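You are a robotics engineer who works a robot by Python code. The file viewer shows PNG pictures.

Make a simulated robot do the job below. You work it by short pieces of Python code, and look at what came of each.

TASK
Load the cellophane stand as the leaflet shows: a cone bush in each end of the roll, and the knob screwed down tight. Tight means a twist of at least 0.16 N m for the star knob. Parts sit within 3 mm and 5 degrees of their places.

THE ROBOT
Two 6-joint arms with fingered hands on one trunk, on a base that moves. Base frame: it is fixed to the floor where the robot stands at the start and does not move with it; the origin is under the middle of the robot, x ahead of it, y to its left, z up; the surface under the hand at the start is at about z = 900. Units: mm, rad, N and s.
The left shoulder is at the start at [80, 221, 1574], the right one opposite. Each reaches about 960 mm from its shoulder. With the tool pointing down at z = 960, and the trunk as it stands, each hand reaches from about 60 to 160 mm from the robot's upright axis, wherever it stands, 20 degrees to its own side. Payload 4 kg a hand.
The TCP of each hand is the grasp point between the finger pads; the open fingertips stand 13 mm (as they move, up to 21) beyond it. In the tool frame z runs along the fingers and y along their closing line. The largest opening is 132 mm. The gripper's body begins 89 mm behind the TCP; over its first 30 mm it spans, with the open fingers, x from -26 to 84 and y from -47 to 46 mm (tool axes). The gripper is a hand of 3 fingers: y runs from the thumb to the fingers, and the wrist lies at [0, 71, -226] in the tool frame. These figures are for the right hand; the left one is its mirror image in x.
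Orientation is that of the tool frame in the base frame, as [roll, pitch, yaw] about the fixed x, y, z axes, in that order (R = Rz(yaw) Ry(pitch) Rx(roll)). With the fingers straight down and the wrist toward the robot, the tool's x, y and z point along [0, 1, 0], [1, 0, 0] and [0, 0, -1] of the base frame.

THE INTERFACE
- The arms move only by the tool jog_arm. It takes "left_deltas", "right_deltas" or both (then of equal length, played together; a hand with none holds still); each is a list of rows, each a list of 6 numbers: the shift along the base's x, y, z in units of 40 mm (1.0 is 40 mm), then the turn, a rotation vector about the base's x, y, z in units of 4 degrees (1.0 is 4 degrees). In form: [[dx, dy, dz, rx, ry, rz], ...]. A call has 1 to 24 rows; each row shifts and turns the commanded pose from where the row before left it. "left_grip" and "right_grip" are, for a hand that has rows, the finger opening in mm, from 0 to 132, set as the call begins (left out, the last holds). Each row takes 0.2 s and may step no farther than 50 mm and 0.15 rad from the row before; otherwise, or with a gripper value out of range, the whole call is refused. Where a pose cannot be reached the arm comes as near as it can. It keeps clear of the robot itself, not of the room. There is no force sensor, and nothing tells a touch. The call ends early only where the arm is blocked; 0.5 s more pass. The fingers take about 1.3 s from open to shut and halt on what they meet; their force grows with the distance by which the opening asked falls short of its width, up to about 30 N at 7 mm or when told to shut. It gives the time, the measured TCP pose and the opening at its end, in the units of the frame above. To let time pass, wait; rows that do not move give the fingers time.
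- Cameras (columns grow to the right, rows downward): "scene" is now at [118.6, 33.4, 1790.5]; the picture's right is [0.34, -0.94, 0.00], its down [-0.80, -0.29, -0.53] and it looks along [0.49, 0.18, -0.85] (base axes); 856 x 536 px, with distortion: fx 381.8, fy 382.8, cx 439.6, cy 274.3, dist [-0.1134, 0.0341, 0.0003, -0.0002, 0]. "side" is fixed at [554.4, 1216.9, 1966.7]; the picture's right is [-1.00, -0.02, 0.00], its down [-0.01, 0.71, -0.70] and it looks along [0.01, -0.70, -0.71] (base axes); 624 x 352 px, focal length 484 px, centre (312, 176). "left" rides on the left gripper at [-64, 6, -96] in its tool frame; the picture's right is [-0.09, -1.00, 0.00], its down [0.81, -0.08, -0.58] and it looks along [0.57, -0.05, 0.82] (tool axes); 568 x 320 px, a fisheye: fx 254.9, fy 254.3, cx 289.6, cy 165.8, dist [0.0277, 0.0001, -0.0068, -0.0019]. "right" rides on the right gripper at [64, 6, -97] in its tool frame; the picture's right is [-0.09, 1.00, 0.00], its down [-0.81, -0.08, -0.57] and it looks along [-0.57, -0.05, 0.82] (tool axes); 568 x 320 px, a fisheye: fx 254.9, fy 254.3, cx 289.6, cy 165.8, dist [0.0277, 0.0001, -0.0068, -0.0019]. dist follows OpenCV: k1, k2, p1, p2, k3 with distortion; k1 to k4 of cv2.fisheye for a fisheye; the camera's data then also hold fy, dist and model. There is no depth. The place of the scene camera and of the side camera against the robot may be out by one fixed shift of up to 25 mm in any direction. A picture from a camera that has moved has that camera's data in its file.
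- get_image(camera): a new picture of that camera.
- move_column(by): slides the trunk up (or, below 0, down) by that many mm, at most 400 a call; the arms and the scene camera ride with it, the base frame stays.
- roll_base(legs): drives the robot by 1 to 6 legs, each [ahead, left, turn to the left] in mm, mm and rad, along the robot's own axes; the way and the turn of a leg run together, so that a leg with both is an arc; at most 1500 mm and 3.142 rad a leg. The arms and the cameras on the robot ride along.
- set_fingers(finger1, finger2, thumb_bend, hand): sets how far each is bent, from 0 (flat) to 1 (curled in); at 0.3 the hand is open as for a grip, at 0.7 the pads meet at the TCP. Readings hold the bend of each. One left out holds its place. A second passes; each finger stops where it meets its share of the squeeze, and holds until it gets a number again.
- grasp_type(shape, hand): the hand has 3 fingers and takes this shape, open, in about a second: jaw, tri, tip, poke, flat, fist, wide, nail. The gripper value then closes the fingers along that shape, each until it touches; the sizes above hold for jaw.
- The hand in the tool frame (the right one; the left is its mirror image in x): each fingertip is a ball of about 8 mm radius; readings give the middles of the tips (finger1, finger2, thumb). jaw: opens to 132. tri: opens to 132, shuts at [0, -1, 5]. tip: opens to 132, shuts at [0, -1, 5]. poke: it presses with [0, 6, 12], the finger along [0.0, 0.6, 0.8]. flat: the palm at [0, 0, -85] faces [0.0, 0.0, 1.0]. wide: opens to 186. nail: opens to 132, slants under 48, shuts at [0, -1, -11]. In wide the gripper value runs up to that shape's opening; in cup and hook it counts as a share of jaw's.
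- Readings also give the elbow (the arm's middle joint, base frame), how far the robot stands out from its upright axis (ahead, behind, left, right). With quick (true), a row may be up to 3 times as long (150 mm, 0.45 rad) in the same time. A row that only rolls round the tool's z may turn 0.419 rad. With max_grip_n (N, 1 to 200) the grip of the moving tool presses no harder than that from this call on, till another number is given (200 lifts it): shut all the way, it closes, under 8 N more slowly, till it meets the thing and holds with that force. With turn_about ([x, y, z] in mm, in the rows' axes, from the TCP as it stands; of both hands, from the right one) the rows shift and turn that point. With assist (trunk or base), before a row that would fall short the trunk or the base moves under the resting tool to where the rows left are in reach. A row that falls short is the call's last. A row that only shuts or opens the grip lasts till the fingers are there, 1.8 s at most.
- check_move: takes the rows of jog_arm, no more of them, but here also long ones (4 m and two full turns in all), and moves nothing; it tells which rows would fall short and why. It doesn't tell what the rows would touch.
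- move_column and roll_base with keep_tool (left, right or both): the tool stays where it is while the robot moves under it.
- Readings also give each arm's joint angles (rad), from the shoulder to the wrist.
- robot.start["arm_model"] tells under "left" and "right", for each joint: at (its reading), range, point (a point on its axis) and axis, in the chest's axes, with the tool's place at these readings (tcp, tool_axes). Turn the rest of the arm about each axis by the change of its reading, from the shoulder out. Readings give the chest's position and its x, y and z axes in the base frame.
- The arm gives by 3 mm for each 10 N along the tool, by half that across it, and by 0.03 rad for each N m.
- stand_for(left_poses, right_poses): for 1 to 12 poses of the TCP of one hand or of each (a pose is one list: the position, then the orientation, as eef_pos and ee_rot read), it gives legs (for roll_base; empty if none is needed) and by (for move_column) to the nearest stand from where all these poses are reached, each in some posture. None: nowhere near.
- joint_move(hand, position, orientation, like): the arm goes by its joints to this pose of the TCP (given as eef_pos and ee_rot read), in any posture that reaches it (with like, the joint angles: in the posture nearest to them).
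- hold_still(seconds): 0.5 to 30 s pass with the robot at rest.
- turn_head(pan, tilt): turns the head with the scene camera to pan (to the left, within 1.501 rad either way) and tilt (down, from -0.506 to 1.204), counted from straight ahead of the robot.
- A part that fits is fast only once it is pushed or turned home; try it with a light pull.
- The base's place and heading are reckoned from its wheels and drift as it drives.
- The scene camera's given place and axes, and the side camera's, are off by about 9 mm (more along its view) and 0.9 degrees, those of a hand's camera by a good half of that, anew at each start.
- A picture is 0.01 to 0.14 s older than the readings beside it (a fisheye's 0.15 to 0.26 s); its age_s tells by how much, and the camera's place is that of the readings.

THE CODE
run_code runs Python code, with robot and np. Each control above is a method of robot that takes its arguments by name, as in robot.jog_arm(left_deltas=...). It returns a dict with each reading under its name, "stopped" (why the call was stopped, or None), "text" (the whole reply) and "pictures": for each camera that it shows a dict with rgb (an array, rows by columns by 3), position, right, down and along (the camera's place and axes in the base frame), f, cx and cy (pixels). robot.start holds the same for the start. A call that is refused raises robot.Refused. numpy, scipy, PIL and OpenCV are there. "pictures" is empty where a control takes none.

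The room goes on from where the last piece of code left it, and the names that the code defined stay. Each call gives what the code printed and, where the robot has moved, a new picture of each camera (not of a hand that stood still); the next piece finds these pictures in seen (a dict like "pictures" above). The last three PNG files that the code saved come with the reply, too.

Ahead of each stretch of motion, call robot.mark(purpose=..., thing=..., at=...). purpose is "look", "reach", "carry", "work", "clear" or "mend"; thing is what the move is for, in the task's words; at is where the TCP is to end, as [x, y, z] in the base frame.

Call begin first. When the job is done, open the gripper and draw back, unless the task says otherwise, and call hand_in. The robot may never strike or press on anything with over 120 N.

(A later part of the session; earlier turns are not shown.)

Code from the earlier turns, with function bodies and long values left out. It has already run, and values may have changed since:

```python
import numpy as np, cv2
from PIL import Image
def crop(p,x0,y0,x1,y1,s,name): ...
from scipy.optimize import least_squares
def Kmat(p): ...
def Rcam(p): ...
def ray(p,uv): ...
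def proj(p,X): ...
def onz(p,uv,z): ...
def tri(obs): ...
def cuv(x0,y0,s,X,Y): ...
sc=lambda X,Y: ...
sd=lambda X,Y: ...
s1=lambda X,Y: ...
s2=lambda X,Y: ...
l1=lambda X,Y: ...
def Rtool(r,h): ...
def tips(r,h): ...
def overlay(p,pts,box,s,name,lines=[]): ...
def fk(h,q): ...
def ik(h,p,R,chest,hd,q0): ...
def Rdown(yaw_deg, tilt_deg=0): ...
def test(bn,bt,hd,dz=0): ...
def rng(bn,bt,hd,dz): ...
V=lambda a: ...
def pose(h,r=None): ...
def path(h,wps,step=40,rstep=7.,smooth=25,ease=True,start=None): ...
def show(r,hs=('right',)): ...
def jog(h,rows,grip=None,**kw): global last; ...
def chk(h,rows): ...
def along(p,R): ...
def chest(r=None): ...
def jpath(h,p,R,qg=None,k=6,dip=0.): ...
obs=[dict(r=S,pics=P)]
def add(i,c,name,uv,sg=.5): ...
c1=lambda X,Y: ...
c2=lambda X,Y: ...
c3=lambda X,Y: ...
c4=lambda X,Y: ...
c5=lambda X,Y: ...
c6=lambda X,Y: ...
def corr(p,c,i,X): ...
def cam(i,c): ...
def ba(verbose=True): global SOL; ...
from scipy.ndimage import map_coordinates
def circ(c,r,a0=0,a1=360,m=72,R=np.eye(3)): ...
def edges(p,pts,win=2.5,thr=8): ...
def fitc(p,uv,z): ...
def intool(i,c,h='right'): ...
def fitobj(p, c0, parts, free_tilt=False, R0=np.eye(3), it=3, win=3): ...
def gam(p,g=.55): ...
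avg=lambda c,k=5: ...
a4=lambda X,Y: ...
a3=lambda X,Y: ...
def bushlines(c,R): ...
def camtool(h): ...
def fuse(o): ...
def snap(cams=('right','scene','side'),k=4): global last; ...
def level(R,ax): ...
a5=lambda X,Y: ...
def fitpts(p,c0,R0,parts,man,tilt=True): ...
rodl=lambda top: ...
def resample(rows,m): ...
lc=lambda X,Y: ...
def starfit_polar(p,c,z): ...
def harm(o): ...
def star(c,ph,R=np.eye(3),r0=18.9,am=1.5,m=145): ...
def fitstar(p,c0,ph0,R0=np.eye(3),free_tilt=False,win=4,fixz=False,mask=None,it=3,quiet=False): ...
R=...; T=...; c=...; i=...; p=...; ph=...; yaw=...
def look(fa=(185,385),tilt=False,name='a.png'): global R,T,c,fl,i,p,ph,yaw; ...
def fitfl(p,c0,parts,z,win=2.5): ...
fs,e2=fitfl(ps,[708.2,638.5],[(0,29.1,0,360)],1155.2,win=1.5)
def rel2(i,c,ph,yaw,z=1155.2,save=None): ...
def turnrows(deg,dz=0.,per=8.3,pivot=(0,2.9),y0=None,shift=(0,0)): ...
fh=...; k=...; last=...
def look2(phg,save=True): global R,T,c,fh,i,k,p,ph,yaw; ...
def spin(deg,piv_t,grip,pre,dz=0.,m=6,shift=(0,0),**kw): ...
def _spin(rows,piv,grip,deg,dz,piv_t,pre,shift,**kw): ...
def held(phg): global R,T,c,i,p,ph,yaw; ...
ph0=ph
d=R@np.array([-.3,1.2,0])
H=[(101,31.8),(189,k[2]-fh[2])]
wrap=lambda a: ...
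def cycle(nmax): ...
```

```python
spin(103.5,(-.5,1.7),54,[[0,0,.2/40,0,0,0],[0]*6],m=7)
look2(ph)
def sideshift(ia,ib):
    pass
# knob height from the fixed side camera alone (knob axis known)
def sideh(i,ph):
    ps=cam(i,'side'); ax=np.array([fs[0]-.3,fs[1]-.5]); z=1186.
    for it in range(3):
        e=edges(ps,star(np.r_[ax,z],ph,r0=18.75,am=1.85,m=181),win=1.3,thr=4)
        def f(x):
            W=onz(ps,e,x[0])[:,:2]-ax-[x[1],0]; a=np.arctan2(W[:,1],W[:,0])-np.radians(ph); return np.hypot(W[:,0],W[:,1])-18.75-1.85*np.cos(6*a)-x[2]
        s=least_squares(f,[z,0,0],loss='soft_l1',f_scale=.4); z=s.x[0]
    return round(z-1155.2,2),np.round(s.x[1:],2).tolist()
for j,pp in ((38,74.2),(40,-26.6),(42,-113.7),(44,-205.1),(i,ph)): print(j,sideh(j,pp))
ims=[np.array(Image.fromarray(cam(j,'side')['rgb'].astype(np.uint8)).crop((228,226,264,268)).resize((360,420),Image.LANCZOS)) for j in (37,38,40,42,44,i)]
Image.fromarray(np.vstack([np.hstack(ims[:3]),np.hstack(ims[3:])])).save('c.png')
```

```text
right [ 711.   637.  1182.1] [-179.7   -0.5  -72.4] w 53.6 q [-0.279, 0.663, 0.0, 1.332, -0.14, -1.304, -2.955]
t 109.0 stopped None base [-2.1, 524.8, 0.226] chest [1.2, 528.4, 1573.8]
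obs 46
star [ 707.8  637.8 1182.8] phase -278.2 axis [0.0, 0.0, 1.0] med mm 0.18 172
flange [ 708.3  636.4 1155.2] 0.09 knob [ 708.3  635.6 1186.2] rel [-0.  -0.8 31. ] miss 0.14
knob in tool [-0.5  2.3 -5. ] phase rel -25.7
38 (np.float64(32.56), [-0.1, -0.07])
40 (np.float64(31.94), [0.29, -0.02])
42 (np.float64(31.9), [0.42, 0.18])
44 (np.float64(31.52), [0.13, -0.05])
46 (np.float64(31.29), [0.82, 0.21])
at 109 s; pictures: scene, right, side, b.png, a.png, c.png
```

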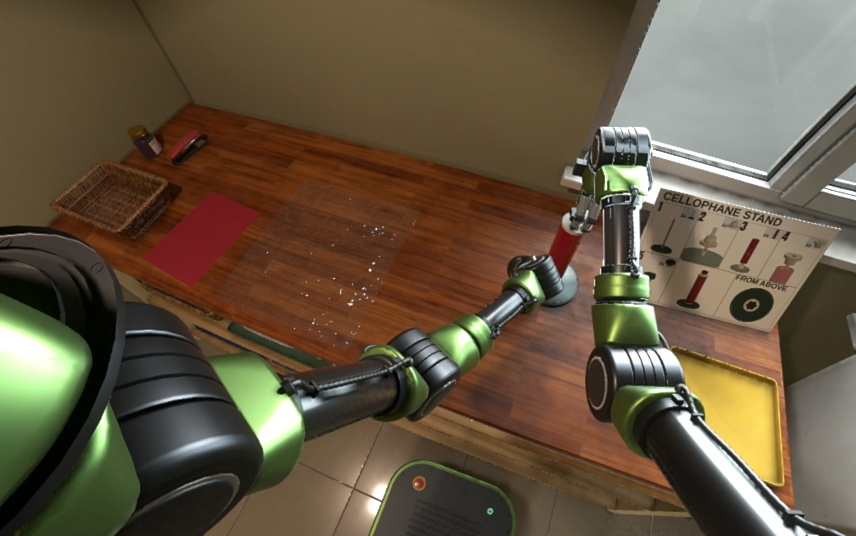

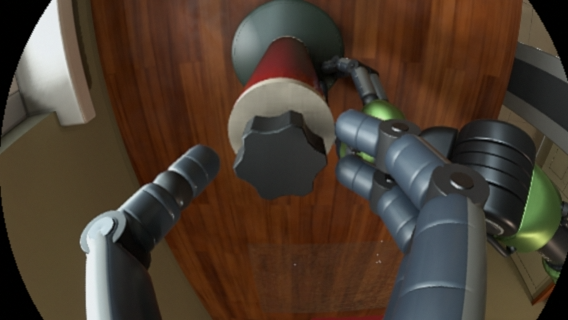

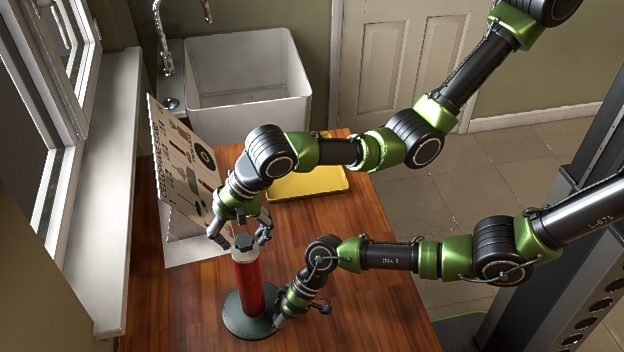

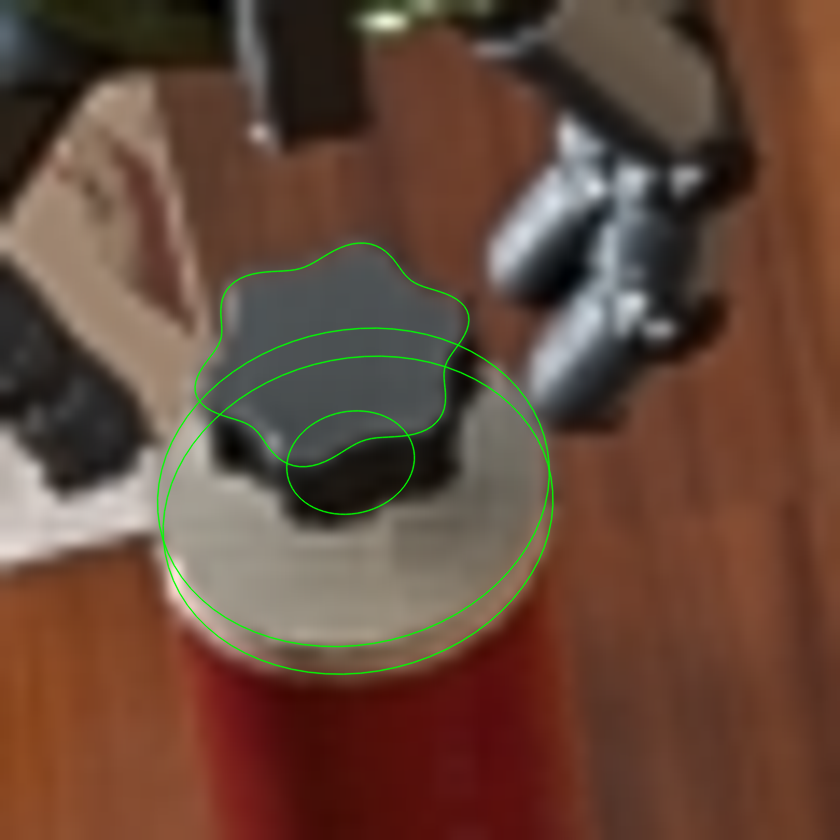

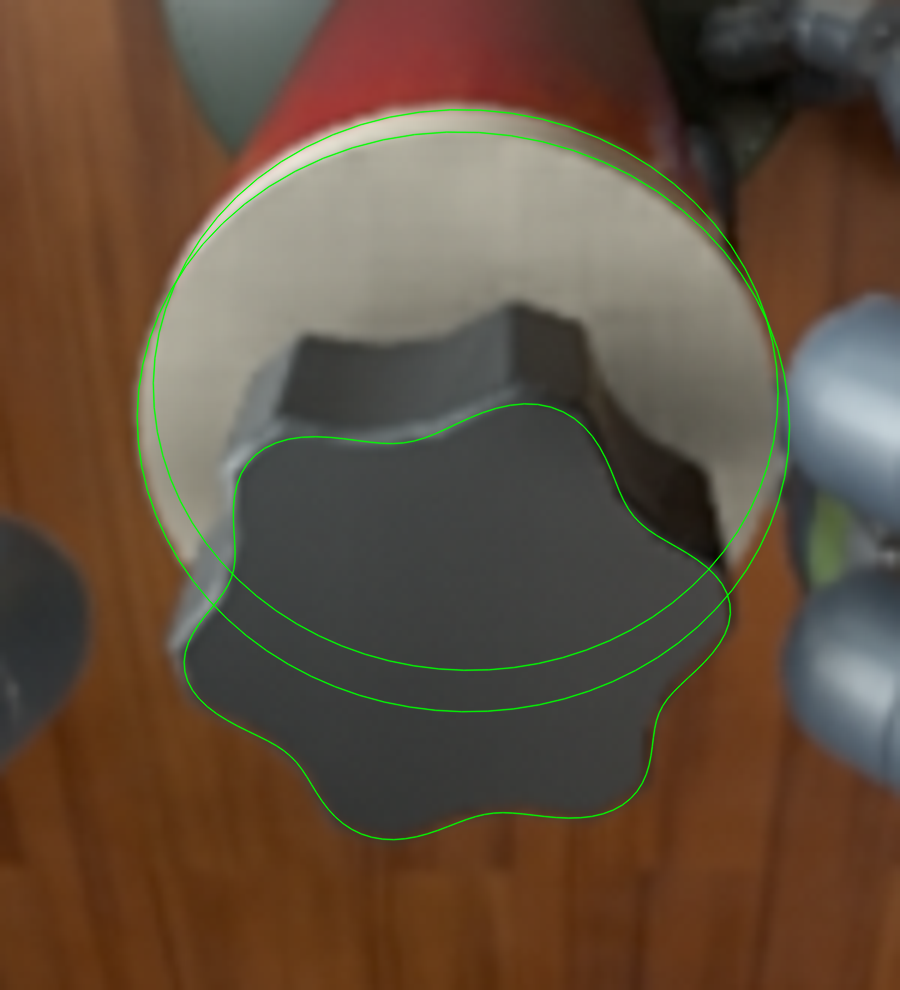

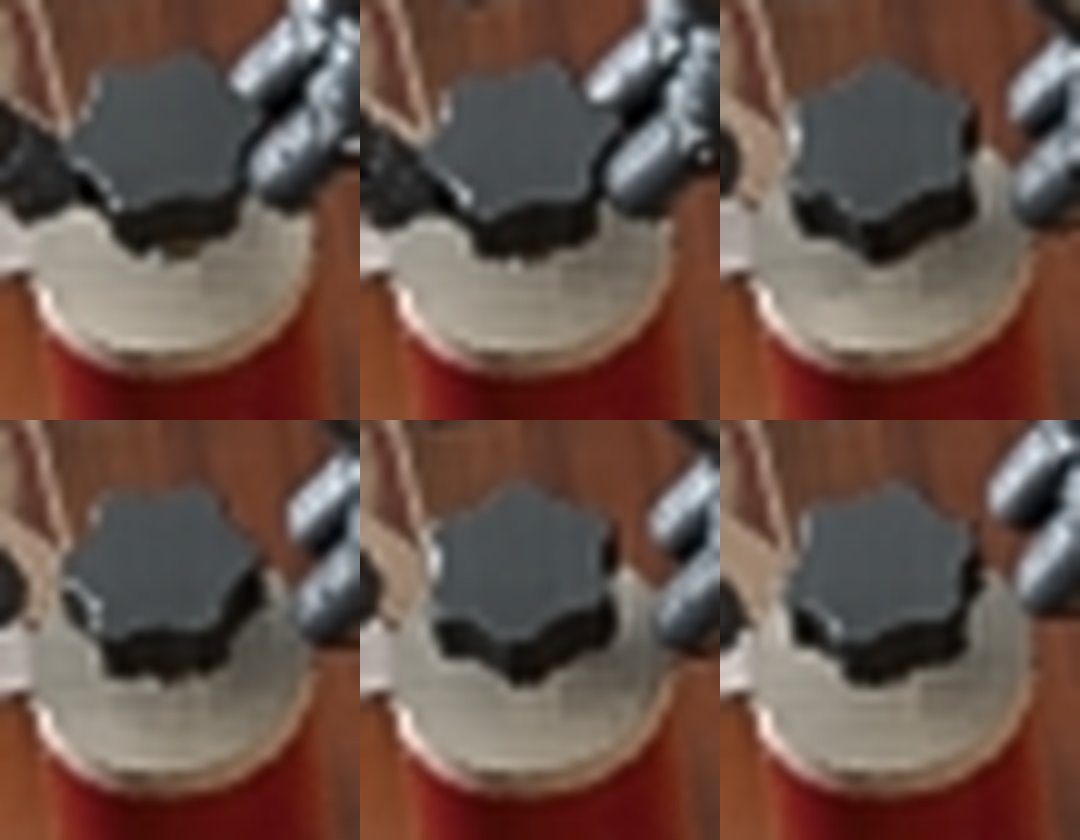

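```python
import io,contextlib
LOG=[]; cum=352.
def cycle(nmax,Y1=182.,Y0=287.5,F=12):
    global cum
    for it in range(nmax):
      with contextlib.redirect_stdout(io.StringIO()) as buf:
        ph0=ph; y0=yaw; rel0=wrap(ph-yaw); e=R.T@(k-T)
        py=1.7-.9*np.cos(np.radians(6*rel0)); dl=np.array([e[0]+.2,e[1]-py,0]); dl=np.clip(dl,-2,2)*(np.linalg.norm(dl)>1.2); d=R@dl
        dz=float(np.clip(-5.5-e[2],-1.,.6))*(abs(e[2]+5.5)>.9)
        spin(Y1-y0,(-.4,py),0,[[d[0]/40,d[1]/40,dz/40,0,0,0],[0]*6,[0,0,-.4/40,0,0,0]],m=7,max_grip_n=F)
        held(ph0+Y1-y0+2); lag=wrap(wrap(ph-yaw)-rel0); cum+=y0-yaw-lag
        s='obs %d rel0 %.0f lag %.1f yaw %.1f cum %.0f tool %s bend %s'%(i,rel0,lag,yaw,cum,R.T@(c-T),last['right_bend'])
      print(s)
      if abs(lag)>9 or abs(yaw-Y1)>1.2 or last['stopped']: return False
      with contextlib.redirect_stdout(io.StringIO()) as buf:
        ph1=ph; spin(Y0-Y1,(-.4,1.7),54,[[0]*6],m=7)
        look2(ph)
      print('   back: obs',i,'yaw %.1f'%yaw,'phase change %.1f'%(ph-ph1),'height %.1f'%(k[2]-fh[2]),sideh(i,ph),'tool',R.T@(k-T),'t',last['time_s'])
    return True
print(cycle(4))
```

```text
obs 47 rel0 -26 lag -0.5 yaw 181.5 cum 459 tool [-2.3  2.1 -3.9] bend [0.6, 0.6, 0.6]
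   back: obs 48 yaw 287.4 phase change 0.5 height 30.6 (np.float64(30.9), [0.23, -0.07]) tool [-2.4  0.7 -5.3] t 115.3
obs 49 rel0 -12 lag 5.9 yaw 182.0 cum 558 tool [-1.8  1.4 -5.4] bend [0.61, 0.6, 0.6]
   back: obs 50 yaw 287.5 phase change 0.2 height 30.1 (np.float64(30.23), [0.7, -0.02]) tool [ 0.5  1.  -5.1] t 120.9
obs 51 rel0 9 lag 1.8 yaw 181.8 cum 662 tool [-1.2  0.9 -4.4] bend [0.61, 0.6, 0.59]
   back: obs 52 yaw 287.5 phase change 0.0 height 30.3 (np.float64(30.31), [0.43, -0.07]) tool [ 1.5  2.2 -5.6] t 127.5
obs 53 rel0 25 lag 2.6 yaw 181.8 cum 765 tool [-1.9  1.6 -4.8] bend [0.61, 0.6, 0.6]
   back: obs 54 yaw 287.6 phase change 0.9 height 29.7 (np.float64(29.57), [0.33, -0.04]) tool [-0.8  0.9 -4.8] t 133.1
True
at 133 s; pictures: scene, side, c.png, b.png, a.png
```

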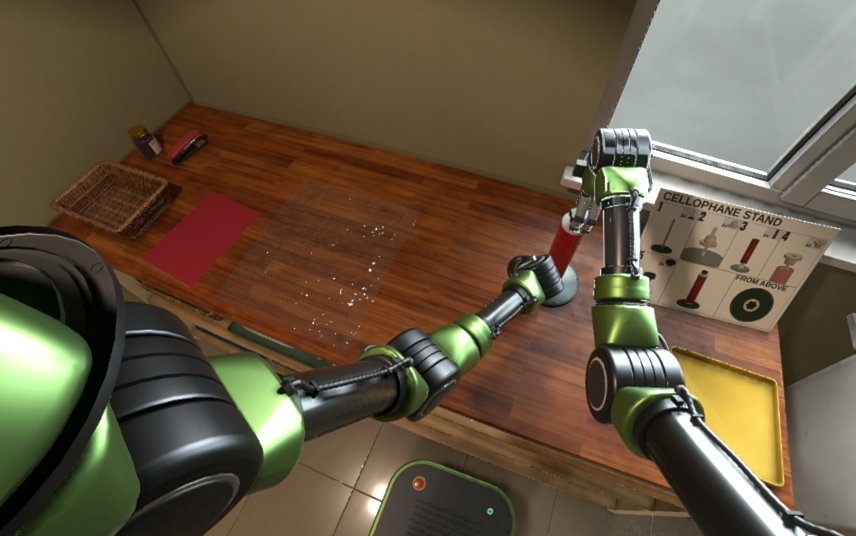

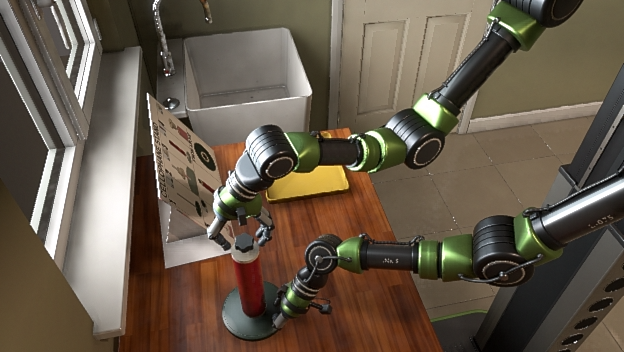

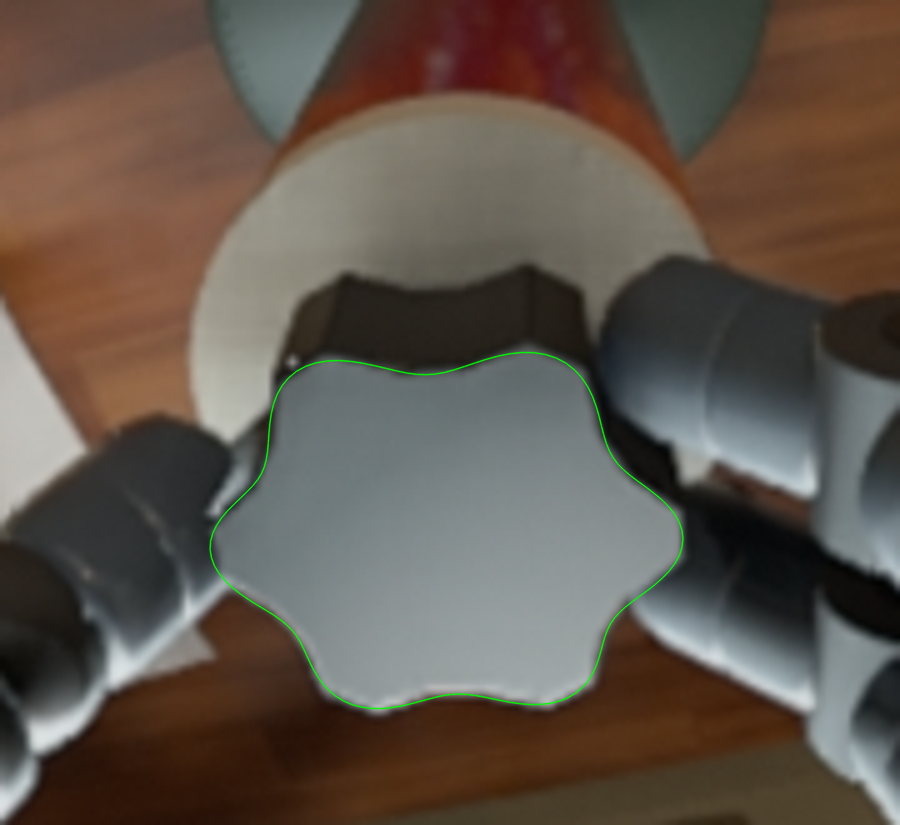

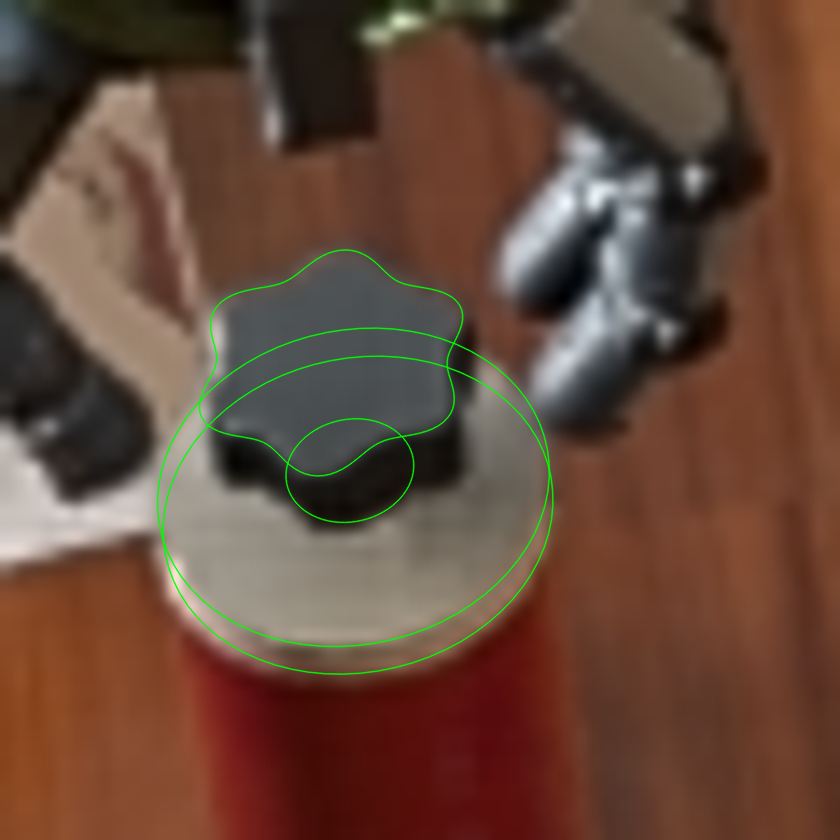

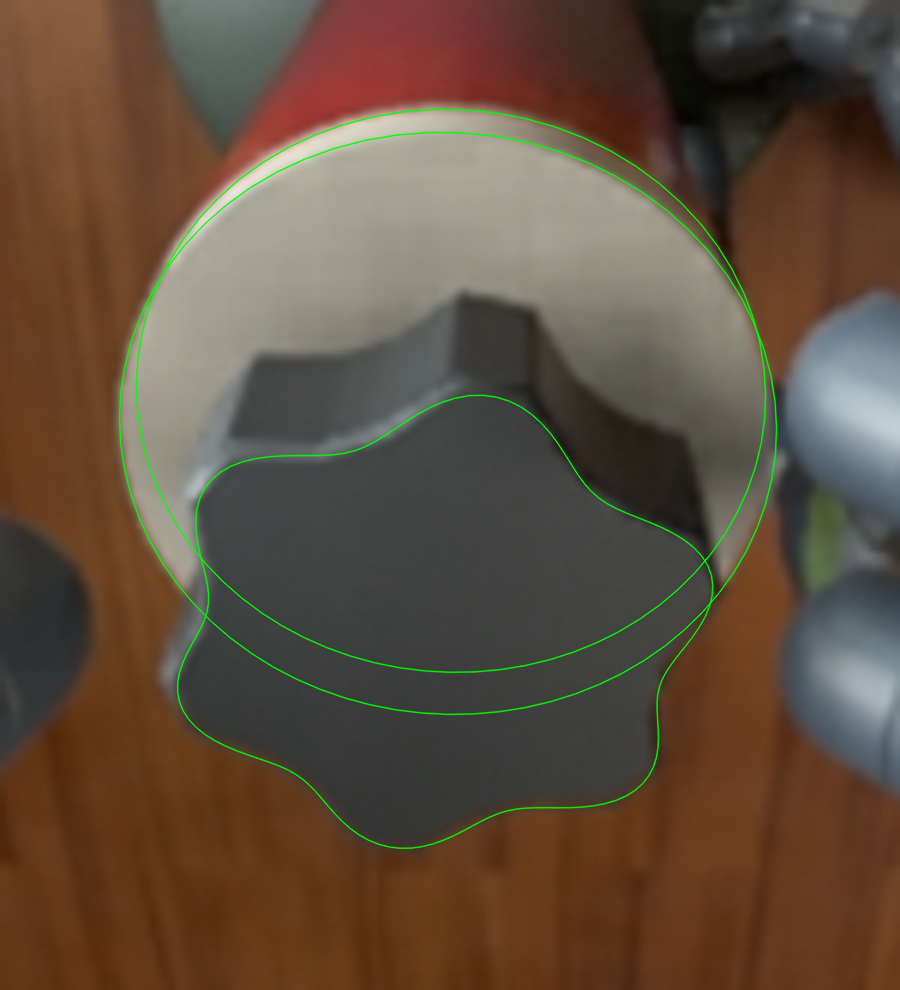

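```python
def cycle(nmax,Y1=182.,Y0=287.5,F=12):
    global cum
    for it in range(nmax):
      with contextlib.redirect_stdout(io.StringIO()) as buf:
        ph0=ph; y0=yaw; rel0=wrap(ph-yaw); e=R.T@(k-T)
        py=1.7-.6*np.cos(np.radians(6*rel0)); dl=np.array([e[0]+.2,e[1]-py,0]); dl=np.clip(.5*dl,-1.5,1.5)*(np.linalg.norm(dl)>1.5); d=R@dl
        dz=float(np.clip(-5.5-e[2],-1.,.6))*(abs(e[2]+5.5)>.9)
        spin(Y1-y0,(-.4,py),0,[[d[0]/40,d[1]/40,dz/40,0,0,0],[0]*6,[0,0,-.4/40,0,0,0]],m=7,max_grip_n=F)
        held(ph0+Y1-y0+2); lag=wrap(wrap(ph-yaw)-rel0); cum+=y0-yaw-lag
        s='obs %d rel0 %.0f lag %.1f yaw %.1f cum %.0f tool %s bend %s'%(i,rel0,lag,yaw,cum,R.T@(c-T),last['right_bend'])
      print(s)
      if abs(lag)>9 or abs(yaw-Y1)>.9 or last['stopped']: return False
      with contextlib.redirect_stdout(io.StringIO()) as buf:
        ph1=ph; spin(Y0-Y1,(-.4,1.7),54,[[0]*6],m=7)
        look2(ph)
      print('   back: obs',i,'yaw %.1f'%yaw,'phase change %.1f'%(ph-ph1),'height %.1f'%(k[2]-fh[2]),sideh(i,ph),'tool',R.T@(k-T),'t',last['time_s'])
    return True
print(cycle(4))
```

```text
obs 55 rel0 -17 lag 1.3 yaw 181.6 cum 870 tool [-1.5  1.6 -4.7] bend [0.6, 0.6, 0.6]
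   back: obs 56 yaw 287.4 phase change -0.0 height 29.2 (np.float64(29.66), [0.06, -0.05]) tool [-1.5  2.4 -6.2] t 139.4
obs 57 rel0 -2 lag -0.5 yaw 182.0 cum 976 tool [-2.3  0.9 -4.8] bend [0.61, 0.6, 0.59]
   back: obs 58 yaw 287.5 phase change 0.3 height 28.7 (np.float64(28.98), [0.3, -0.13]) tool [-0.2  2.2 -6.3] t 145.7
obs 59 rel0 12 lag 1.9 yaw 181.8 cum 1080 tool [-1.6  1.8 -5.4] bend [0.6, 0.59, 0.6]
   back: obs 60 yaw 287.6 phase change 0.3 height 28.7 (np.float64(28.66), [0.82, 0.11]) tool [-0.3  2.1 -5.2] t 152.0
obs 61 rel0 29 lag -0.7 yaw 182.0 cum 1186 tool [-1.8  2.  -4.5] bend [0.6, 0.6, 0.6]
   back: obs 62 yaw 287.4 phase change 1.0 height 28.3 (np.float64(28.57), [-0.06, -0.34]) tool [-0.5  1.1 -5.7] t 158.3
True
at 158 s; pictures: scene, side, c.png, b.png, a.png
```

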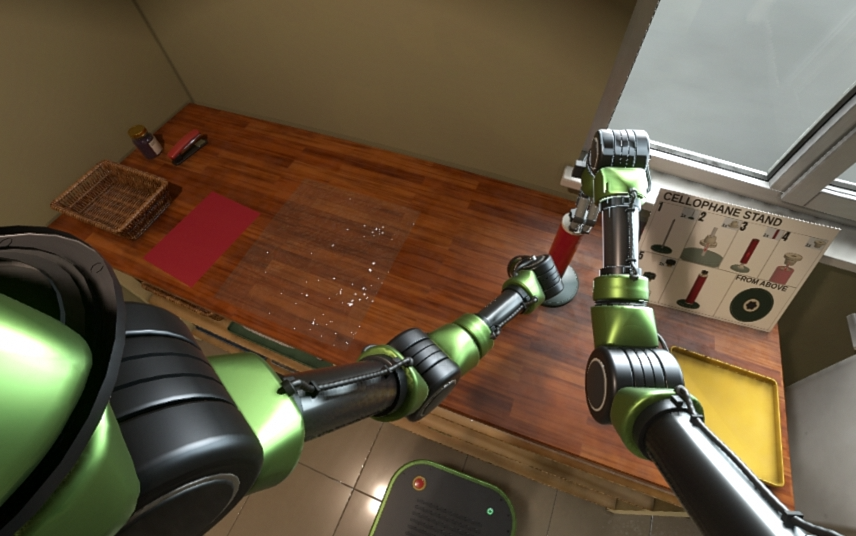

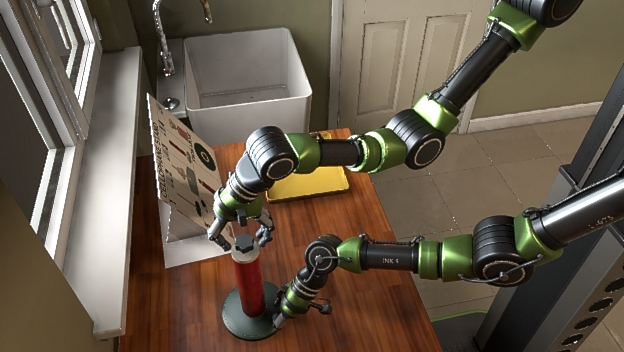

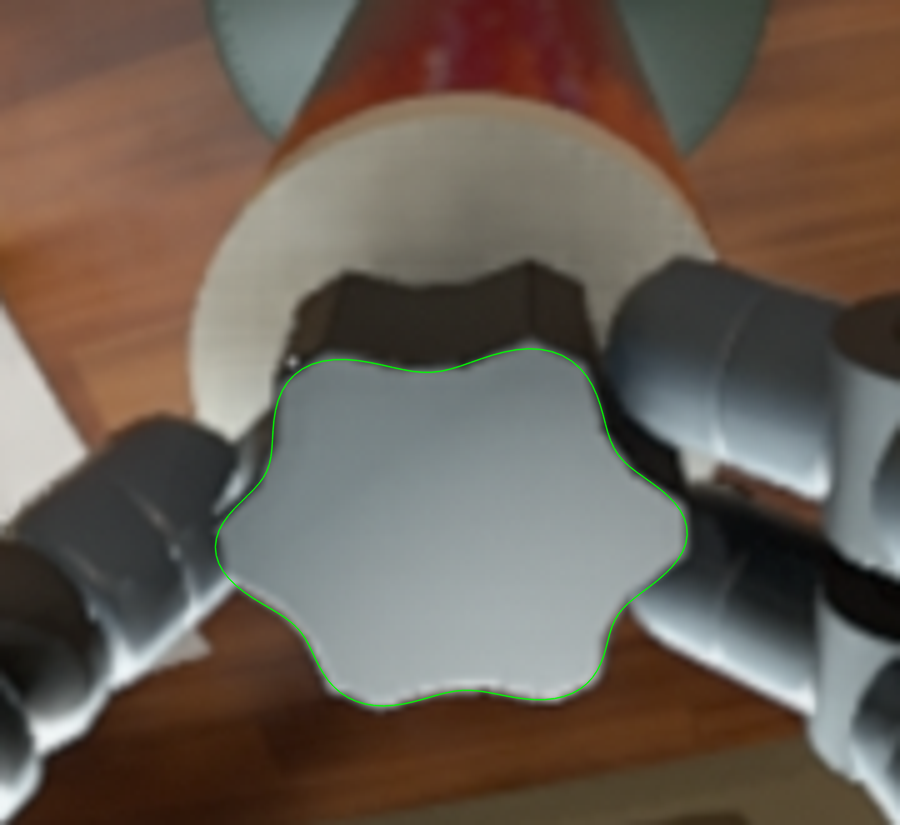

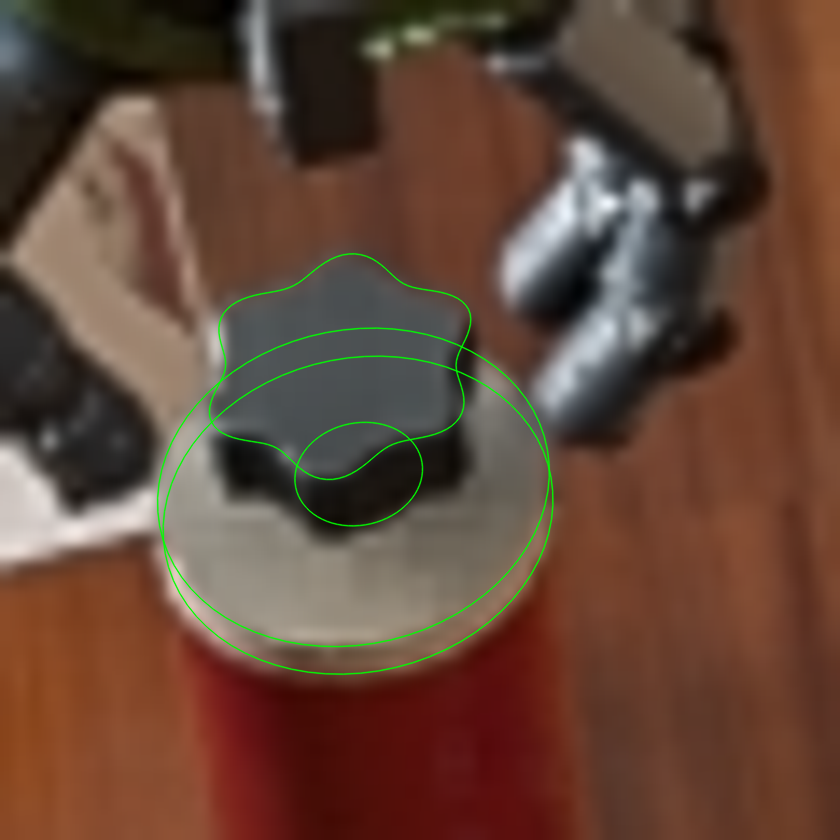

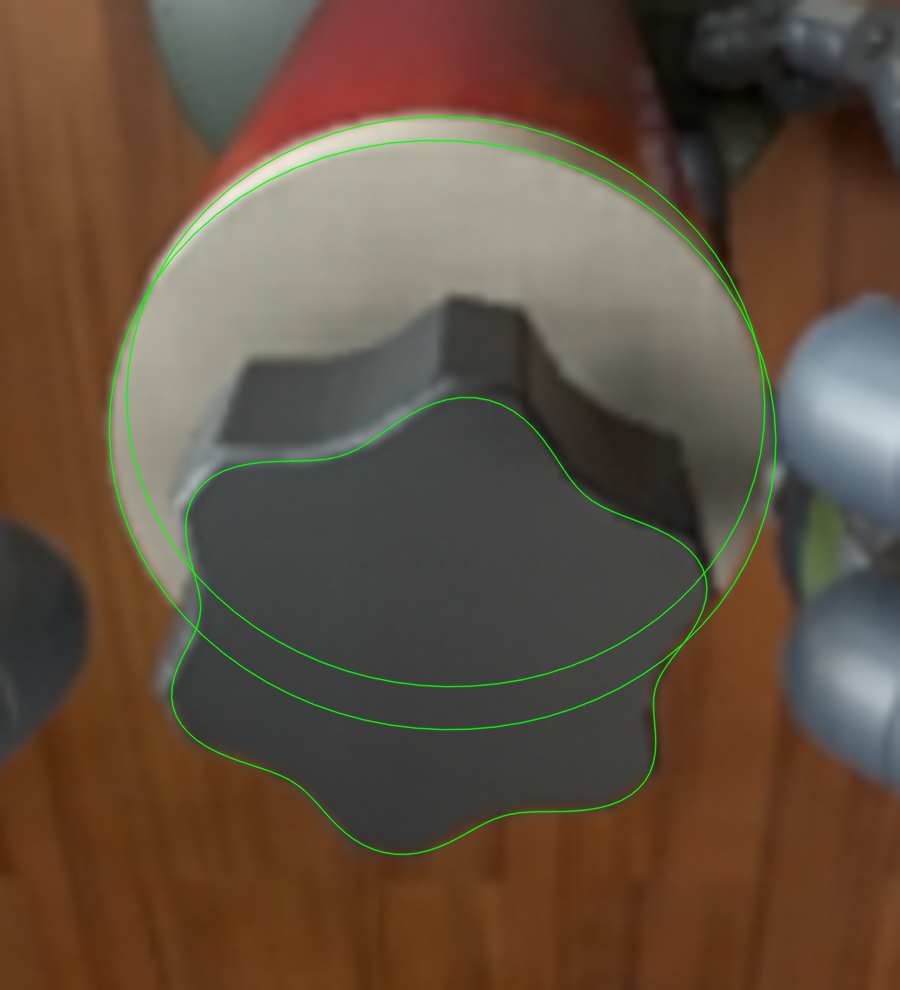

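```python
print(cycle(4))
```

```text
obs 63 rel0 -16 lag 0.8 yaw 181.8 cum 1291 tool [-2.  1. -5.] bend [0.61, 0.6, 0.59]
   back: obs 64 yaw 287.7 phase change 0.3 height 27.8 (np.float64(27.98), [0.56, 0.15]) tool [-0.7  0.4 -5.5] t 164.6
obs 65 rel0 -1 lag -0.6 yaw 181.8 cum 1397 tool [-1.9  0.9 -4.6] bend [0.61, 0.6, 0.59]
   back: obs 66 yaw 287.4 phase change -0.0 height 27.7 (np.float64(28.02), [-0.02, -0.1]) tool [-0.9  0.6 -4.8] t 171.3
obs 67 rel0 13 lag 6.2 yaw 182.7 cum 1496 tool [-4.2  1.6 -1.9] bend [0.67, 0.58, 0.61]
   back: obs 68 yaw 287.6 phase change -7.6 height 27.6 (np.float64(28.02), [0.85, -0.14]) tool [ 0.3  0.3 -7. ] t 178.3
obs 69 rel0 27 lag 5.2 yaw 182.5 cum 1596 tool [-3.   1.4 -3.3] bend [0.62, 0.58, 0.61]
   back: obs 70 yaw 287.7 phase change -5.3 height 27.7 (np.float64(29.89), [0.66, 0.05]) tool [-0.5 -0.3 -6. ] t 184.0
True
at 184 s; pictures: scene, side, c.png, b.png, a.png
```

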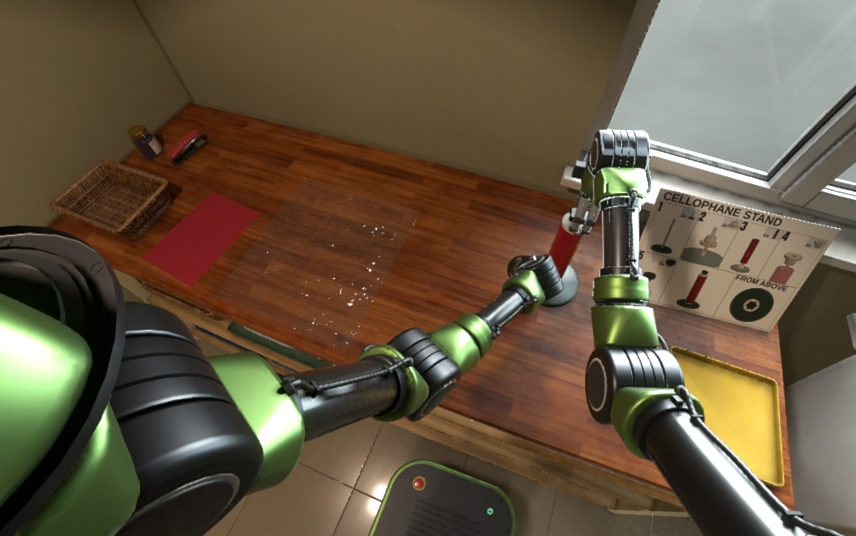

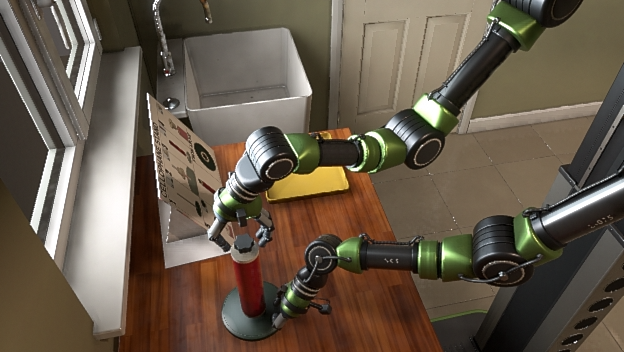

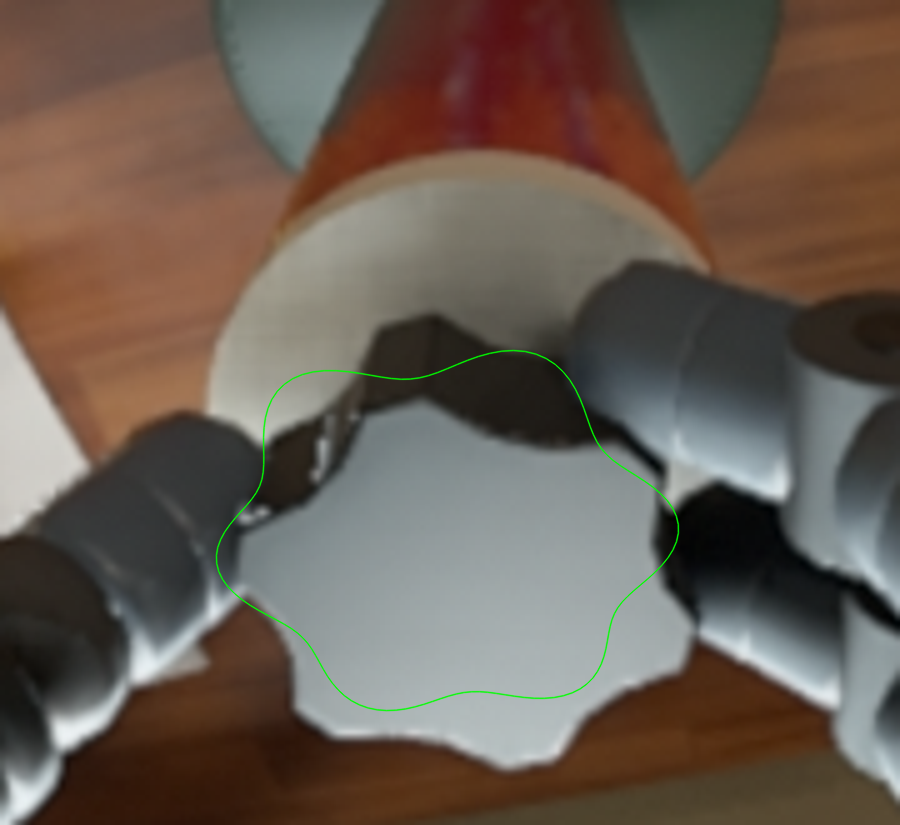

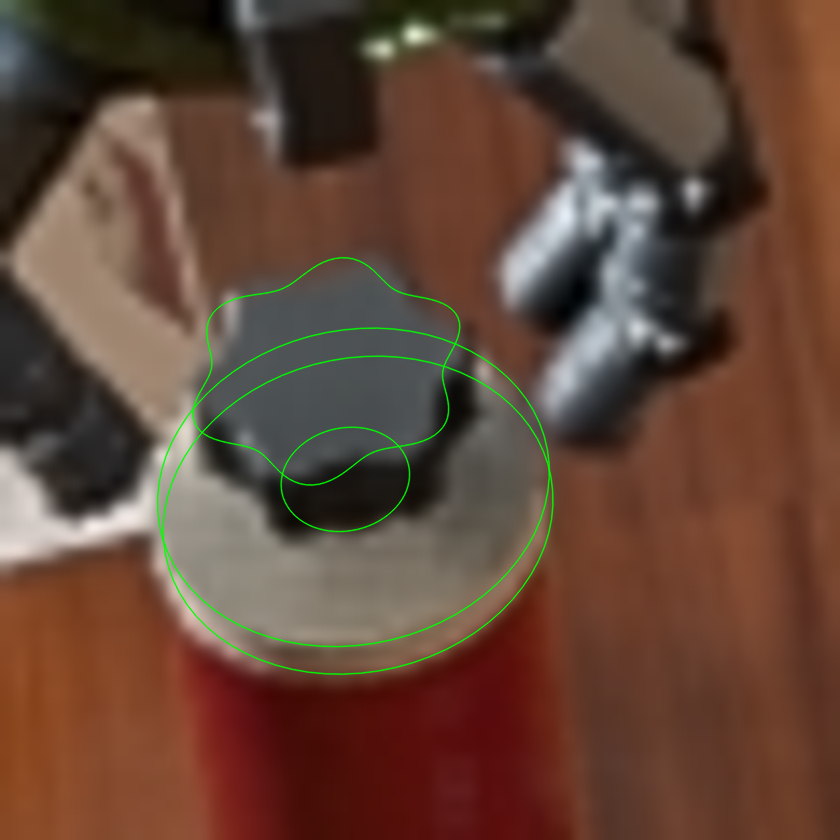

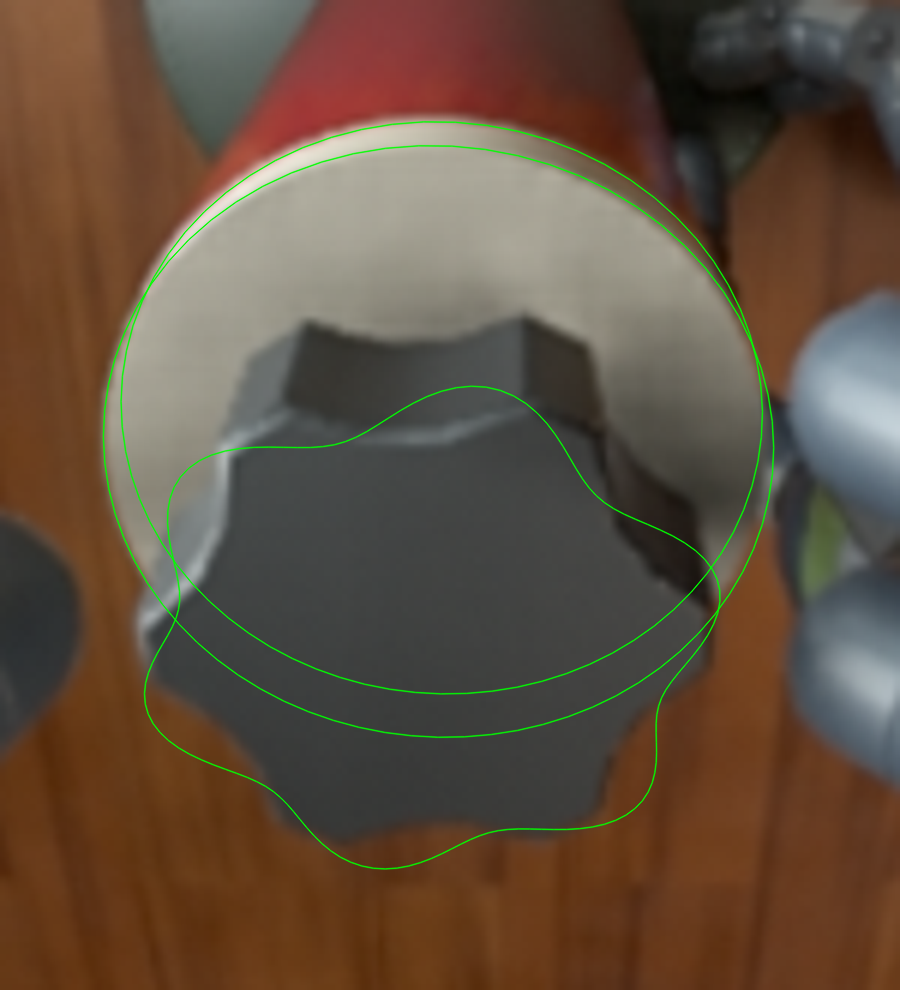

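```python
def robust(j):
    p=cam(j,'right'); T,R=pose('right',obs[j]['r']); yaw=np.degrees(obs[j]['r']['right_ee_rot'][2])%360
    im=cv2.GaussianBlur(np.asarray(p['rgb']).astype(np.float32),(0,0),.8); g=np.sqrt((cv2.Sobel(im,-1,1,0)**2+cv2.Sobel(im,-1,0,1)**2).sum(2)); g=np.minimum(g,60)
    best=[]
    for dx in np.arange(-9,3,1.):
      for dy in np.arange(-3,6,1.):
        for a in range(0,60,4):
            uv=proj(p,star(T+R@[dx,dy,-4.5],yaw+a,r0=18.75,am=1.85,m=73)); best.append((map_coordinates(g,[uv[:,1],uv[:,0]],order=1).mean(),dx,dy,a))
    _,dx,dy,a=max(best); c,ph,_=fitstar(p,T+R@[dx,dy,-4.5],yaw+a,win=2.5,quiet=True)
    r=obs[j]['r']; print(j,'yaw %.1f'%yaw,'world phase %.1f'%(ph%60),'rel %.1f'%wrap(ph-yaw),'tool',R.T@(c-T),'world',c,'rpy',np.degrees(r['right_ee_rot']),'TCP',T,r['right_bend'],r['right_gripper_width'])
    overlay(gam(p,.8),[],(190,60,370,225),2.4,'t.png',[star(c,ph,r0=18.75,am=1.85)]); return np.array(Image.open('t.png'))
ims=[robust(j) for j in range(65,71)]
import os; os.remove('t.png')
Image.fromarray(np.vstack([np.hstack(ims[0::2]),np.hstack(ims[1::2])])).save('a.png')
L=[np.array(Image.fromarray(gam(obs[j]['pics']['left'],.7)['rgb']).crop((150,70,420,300)).resize((540,460),Image.LANCZOS)) for j in (41,65,67,69)]
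Image.fromarray(np.vstack([np.hstack(L[:2]),np.hstack(L[2:])])).save('b.png')
for j in (41,65,67,69): print(obs[j]['r']['left_eef_pos'],obs[j]['r']['left_bend'])
```

```text
65 yaw 181.8 world phase 0.2 rel -1.6 tool [-1.9  0.9 -4.6] world [ 709.7  637.2 1181.6] rpy [-179.6   -0.3 -178.2] TCP [ 707.8  636.2 1176.9] [0.61, 0.6, 0.59] 33.8
66 yaw 287.4 world phase 0.4 rel 13.0 tool [-2.3  0.6 -2.9] world [ 708.5  637.4 1181. ] rpy [-179.8   -0.2  -72.6] TCP [ 709.8  635.4 1178.1] [0.54, 0.54, 0.53] 55.3
67 yaw 182.7 world phase 58.2 rel -4.5 tool [-4.7  1.4 -7.4] world [ 707.   637.9 1183.3] rpy [-179.7   -0.7 -177.3] TCP [ 702.3  636.2 1175.9] [0.67, 0.58, 0.61] 30.8
68 yaw 287.6 world phase 14.1 rel 26.5 tool [-1.7  0.6 -4.3] world [ 708.   637.1 1180.1] rpy [-179.7   -0.3  -72.4] TCP [ 709.1  635.7 1175.8] [0.53, 0.53, 0.54] 54.0
69 yaw 182.5 world phase 13.2 rel 10.7 tool [-7.5  3.1 -6. ] world [ 712.   638.1 1181.7] rpy [-179.3   -0.6 -177.5] TCP [ 704.6  634.6 1175.9] [0.62, 0.58, 0.61] 31.2
70 yaw 287.7 world phase 14.1 rel 26.4 tool [-2.1  0.4 -3.7] world [ 708.4  638.  1180.5] rpy [-179.8   -0.3  -72.3] TCP [ 709.4  636.1 1176.9] [0.53, 0.53, 0.54] 54.1
[648.1 655.7 933.5] [0.66, 0.66, 0.66]
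[648.8 655.3 932.8] [0.66, 0.66, 0.65]
[648.9 655.7 935.3] [0.65, 0.66, 0.65]
[648.8 655.4 934.4] [0.66, 0.66, 0.66]
at 184 s; pictures: a.png, b.png
```

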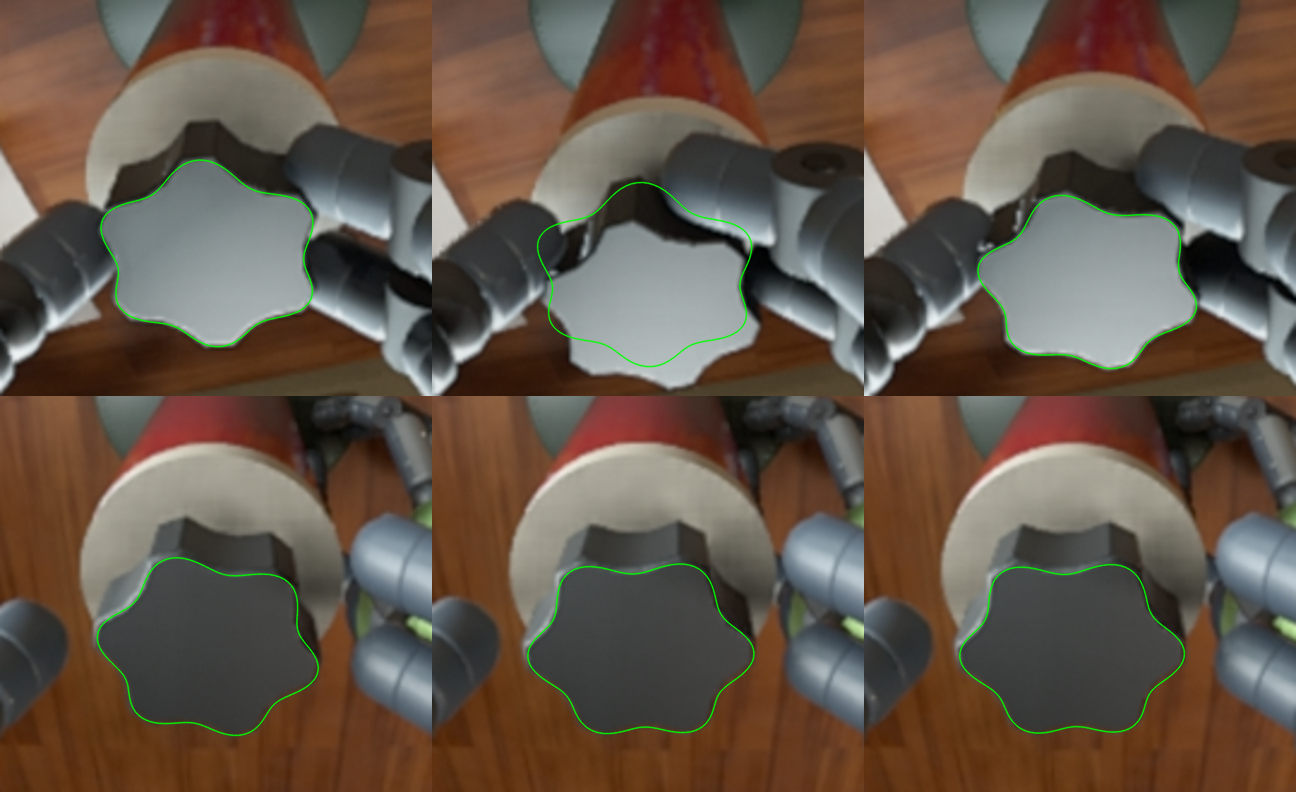

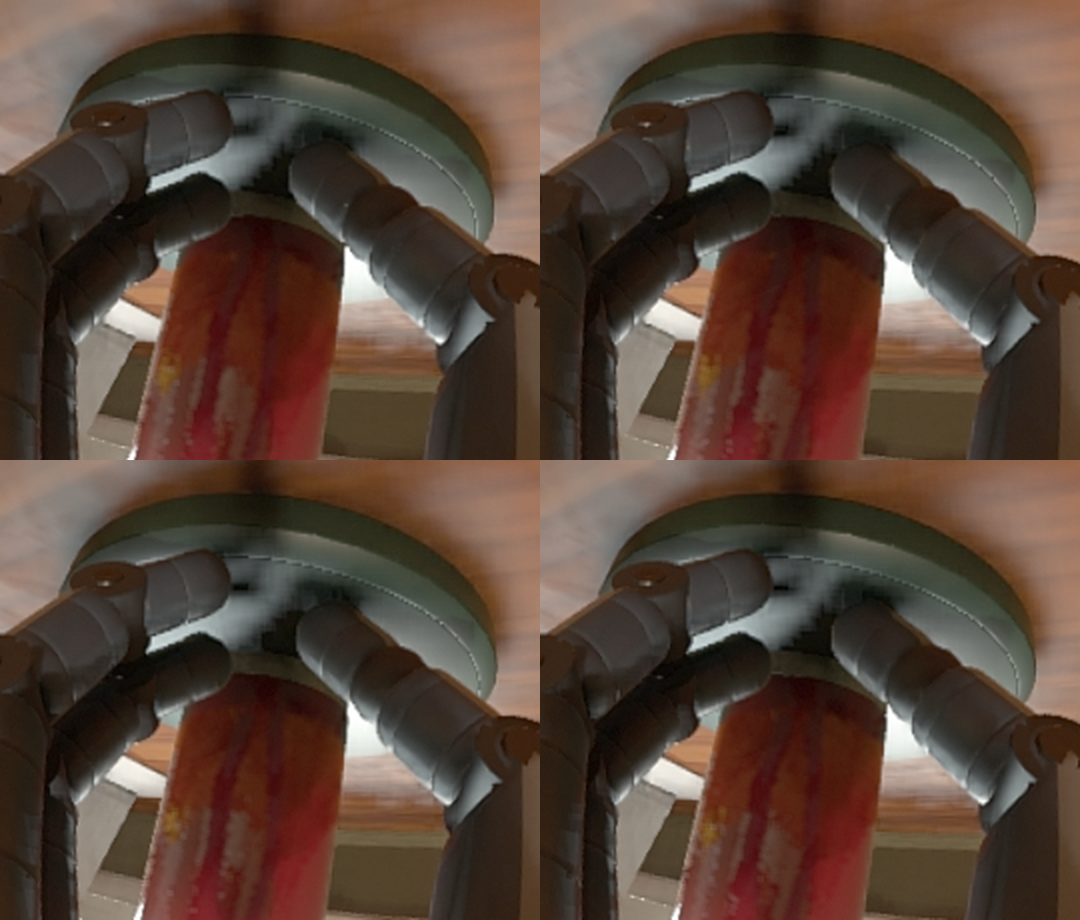

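```python
T,R=pose('right'); d=R@np.array([-.4,-1.8,0])
robot.mark(purpose='work',thing='star knob',at=list(T+d))
jog('right',[[d[0]/40,d[1]/40,0,0,0,0],[0]*6,[0]*6],grip=0,max_grip_n=22)
ja=snap(('right','left'),k=3); A=robust(ja)
T,R=pose('right')
jog('right',[[0,0,0,0,0,-1],[0,0,0,0,0,-1],[0,0,0,0,0,-.5]],turn_about=[float(x) for x in R@np.array([-.4,2.3,0])])
jb=snap(('right','left'),k=3); B=robust(jb)
os.remove('t.png')
L=[np.array(Image.fromarray(gam(obs[j]['pics']['left'],.7)['rgb']).crop((150,70,420,300)).resize((432,368),Image.LANCZOS)) for j in (ja,jb)]
Image.fromarray(np.vstack([np.hstack([A,B]),np.hstack(L)])).save('a.png')
print(obs[ja]['r']['left_eef_pos'],obs[jb]['r']['left_eef_pos'])
```

```text
right [ 712.2  636.8 1175.8] [-179.9   -0.2  -72.3] w 31.8 q [-0.281, 0.663, 0.0, 1.318, -0.138, -1.292, -2.953]
t 185.3 stopped None base [-2.1, 524.8, 0.226] chest [1.4, 526.7, 1574.5]
obs 71
71 yaw 287.6 world phase 13.6 rel 25.9 tool [-1.   1.9 -3.4] world [ 709.6  637.1 1179.5] rpy [-179.9   -0.3  -72.4] TCP [ 711.8  636.7 1176.1] [0.6, 0.6, 0.61] 31.8
right [ 711.6  637.4 1176.4] [-180.    -0.2  -81.1] w 32.5 q [-0.297, 0.672, 0.0, 1.304, -0.246, -1.318, -2.791]
t 186.4 stopped None base [-2.1, 524.8, 0.226] chest [2.6, 528.7, 1573.4]
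obs 72
72 yaw 278.8 world phase 12.4 rel -26.4 tool [-0.7  2.2 -4.3] world [ 708.9  637.5 1180.5] rpy [-180.    -0.2  -81.2] TCP [ 711.1  637.1 1176.1] [0.6, 0.6, 0.6] 32.5
[649.2 655.6 933.5] [649.5 656.4 932.8]
at 186 s; pictures: scene, right, side, a.png
```

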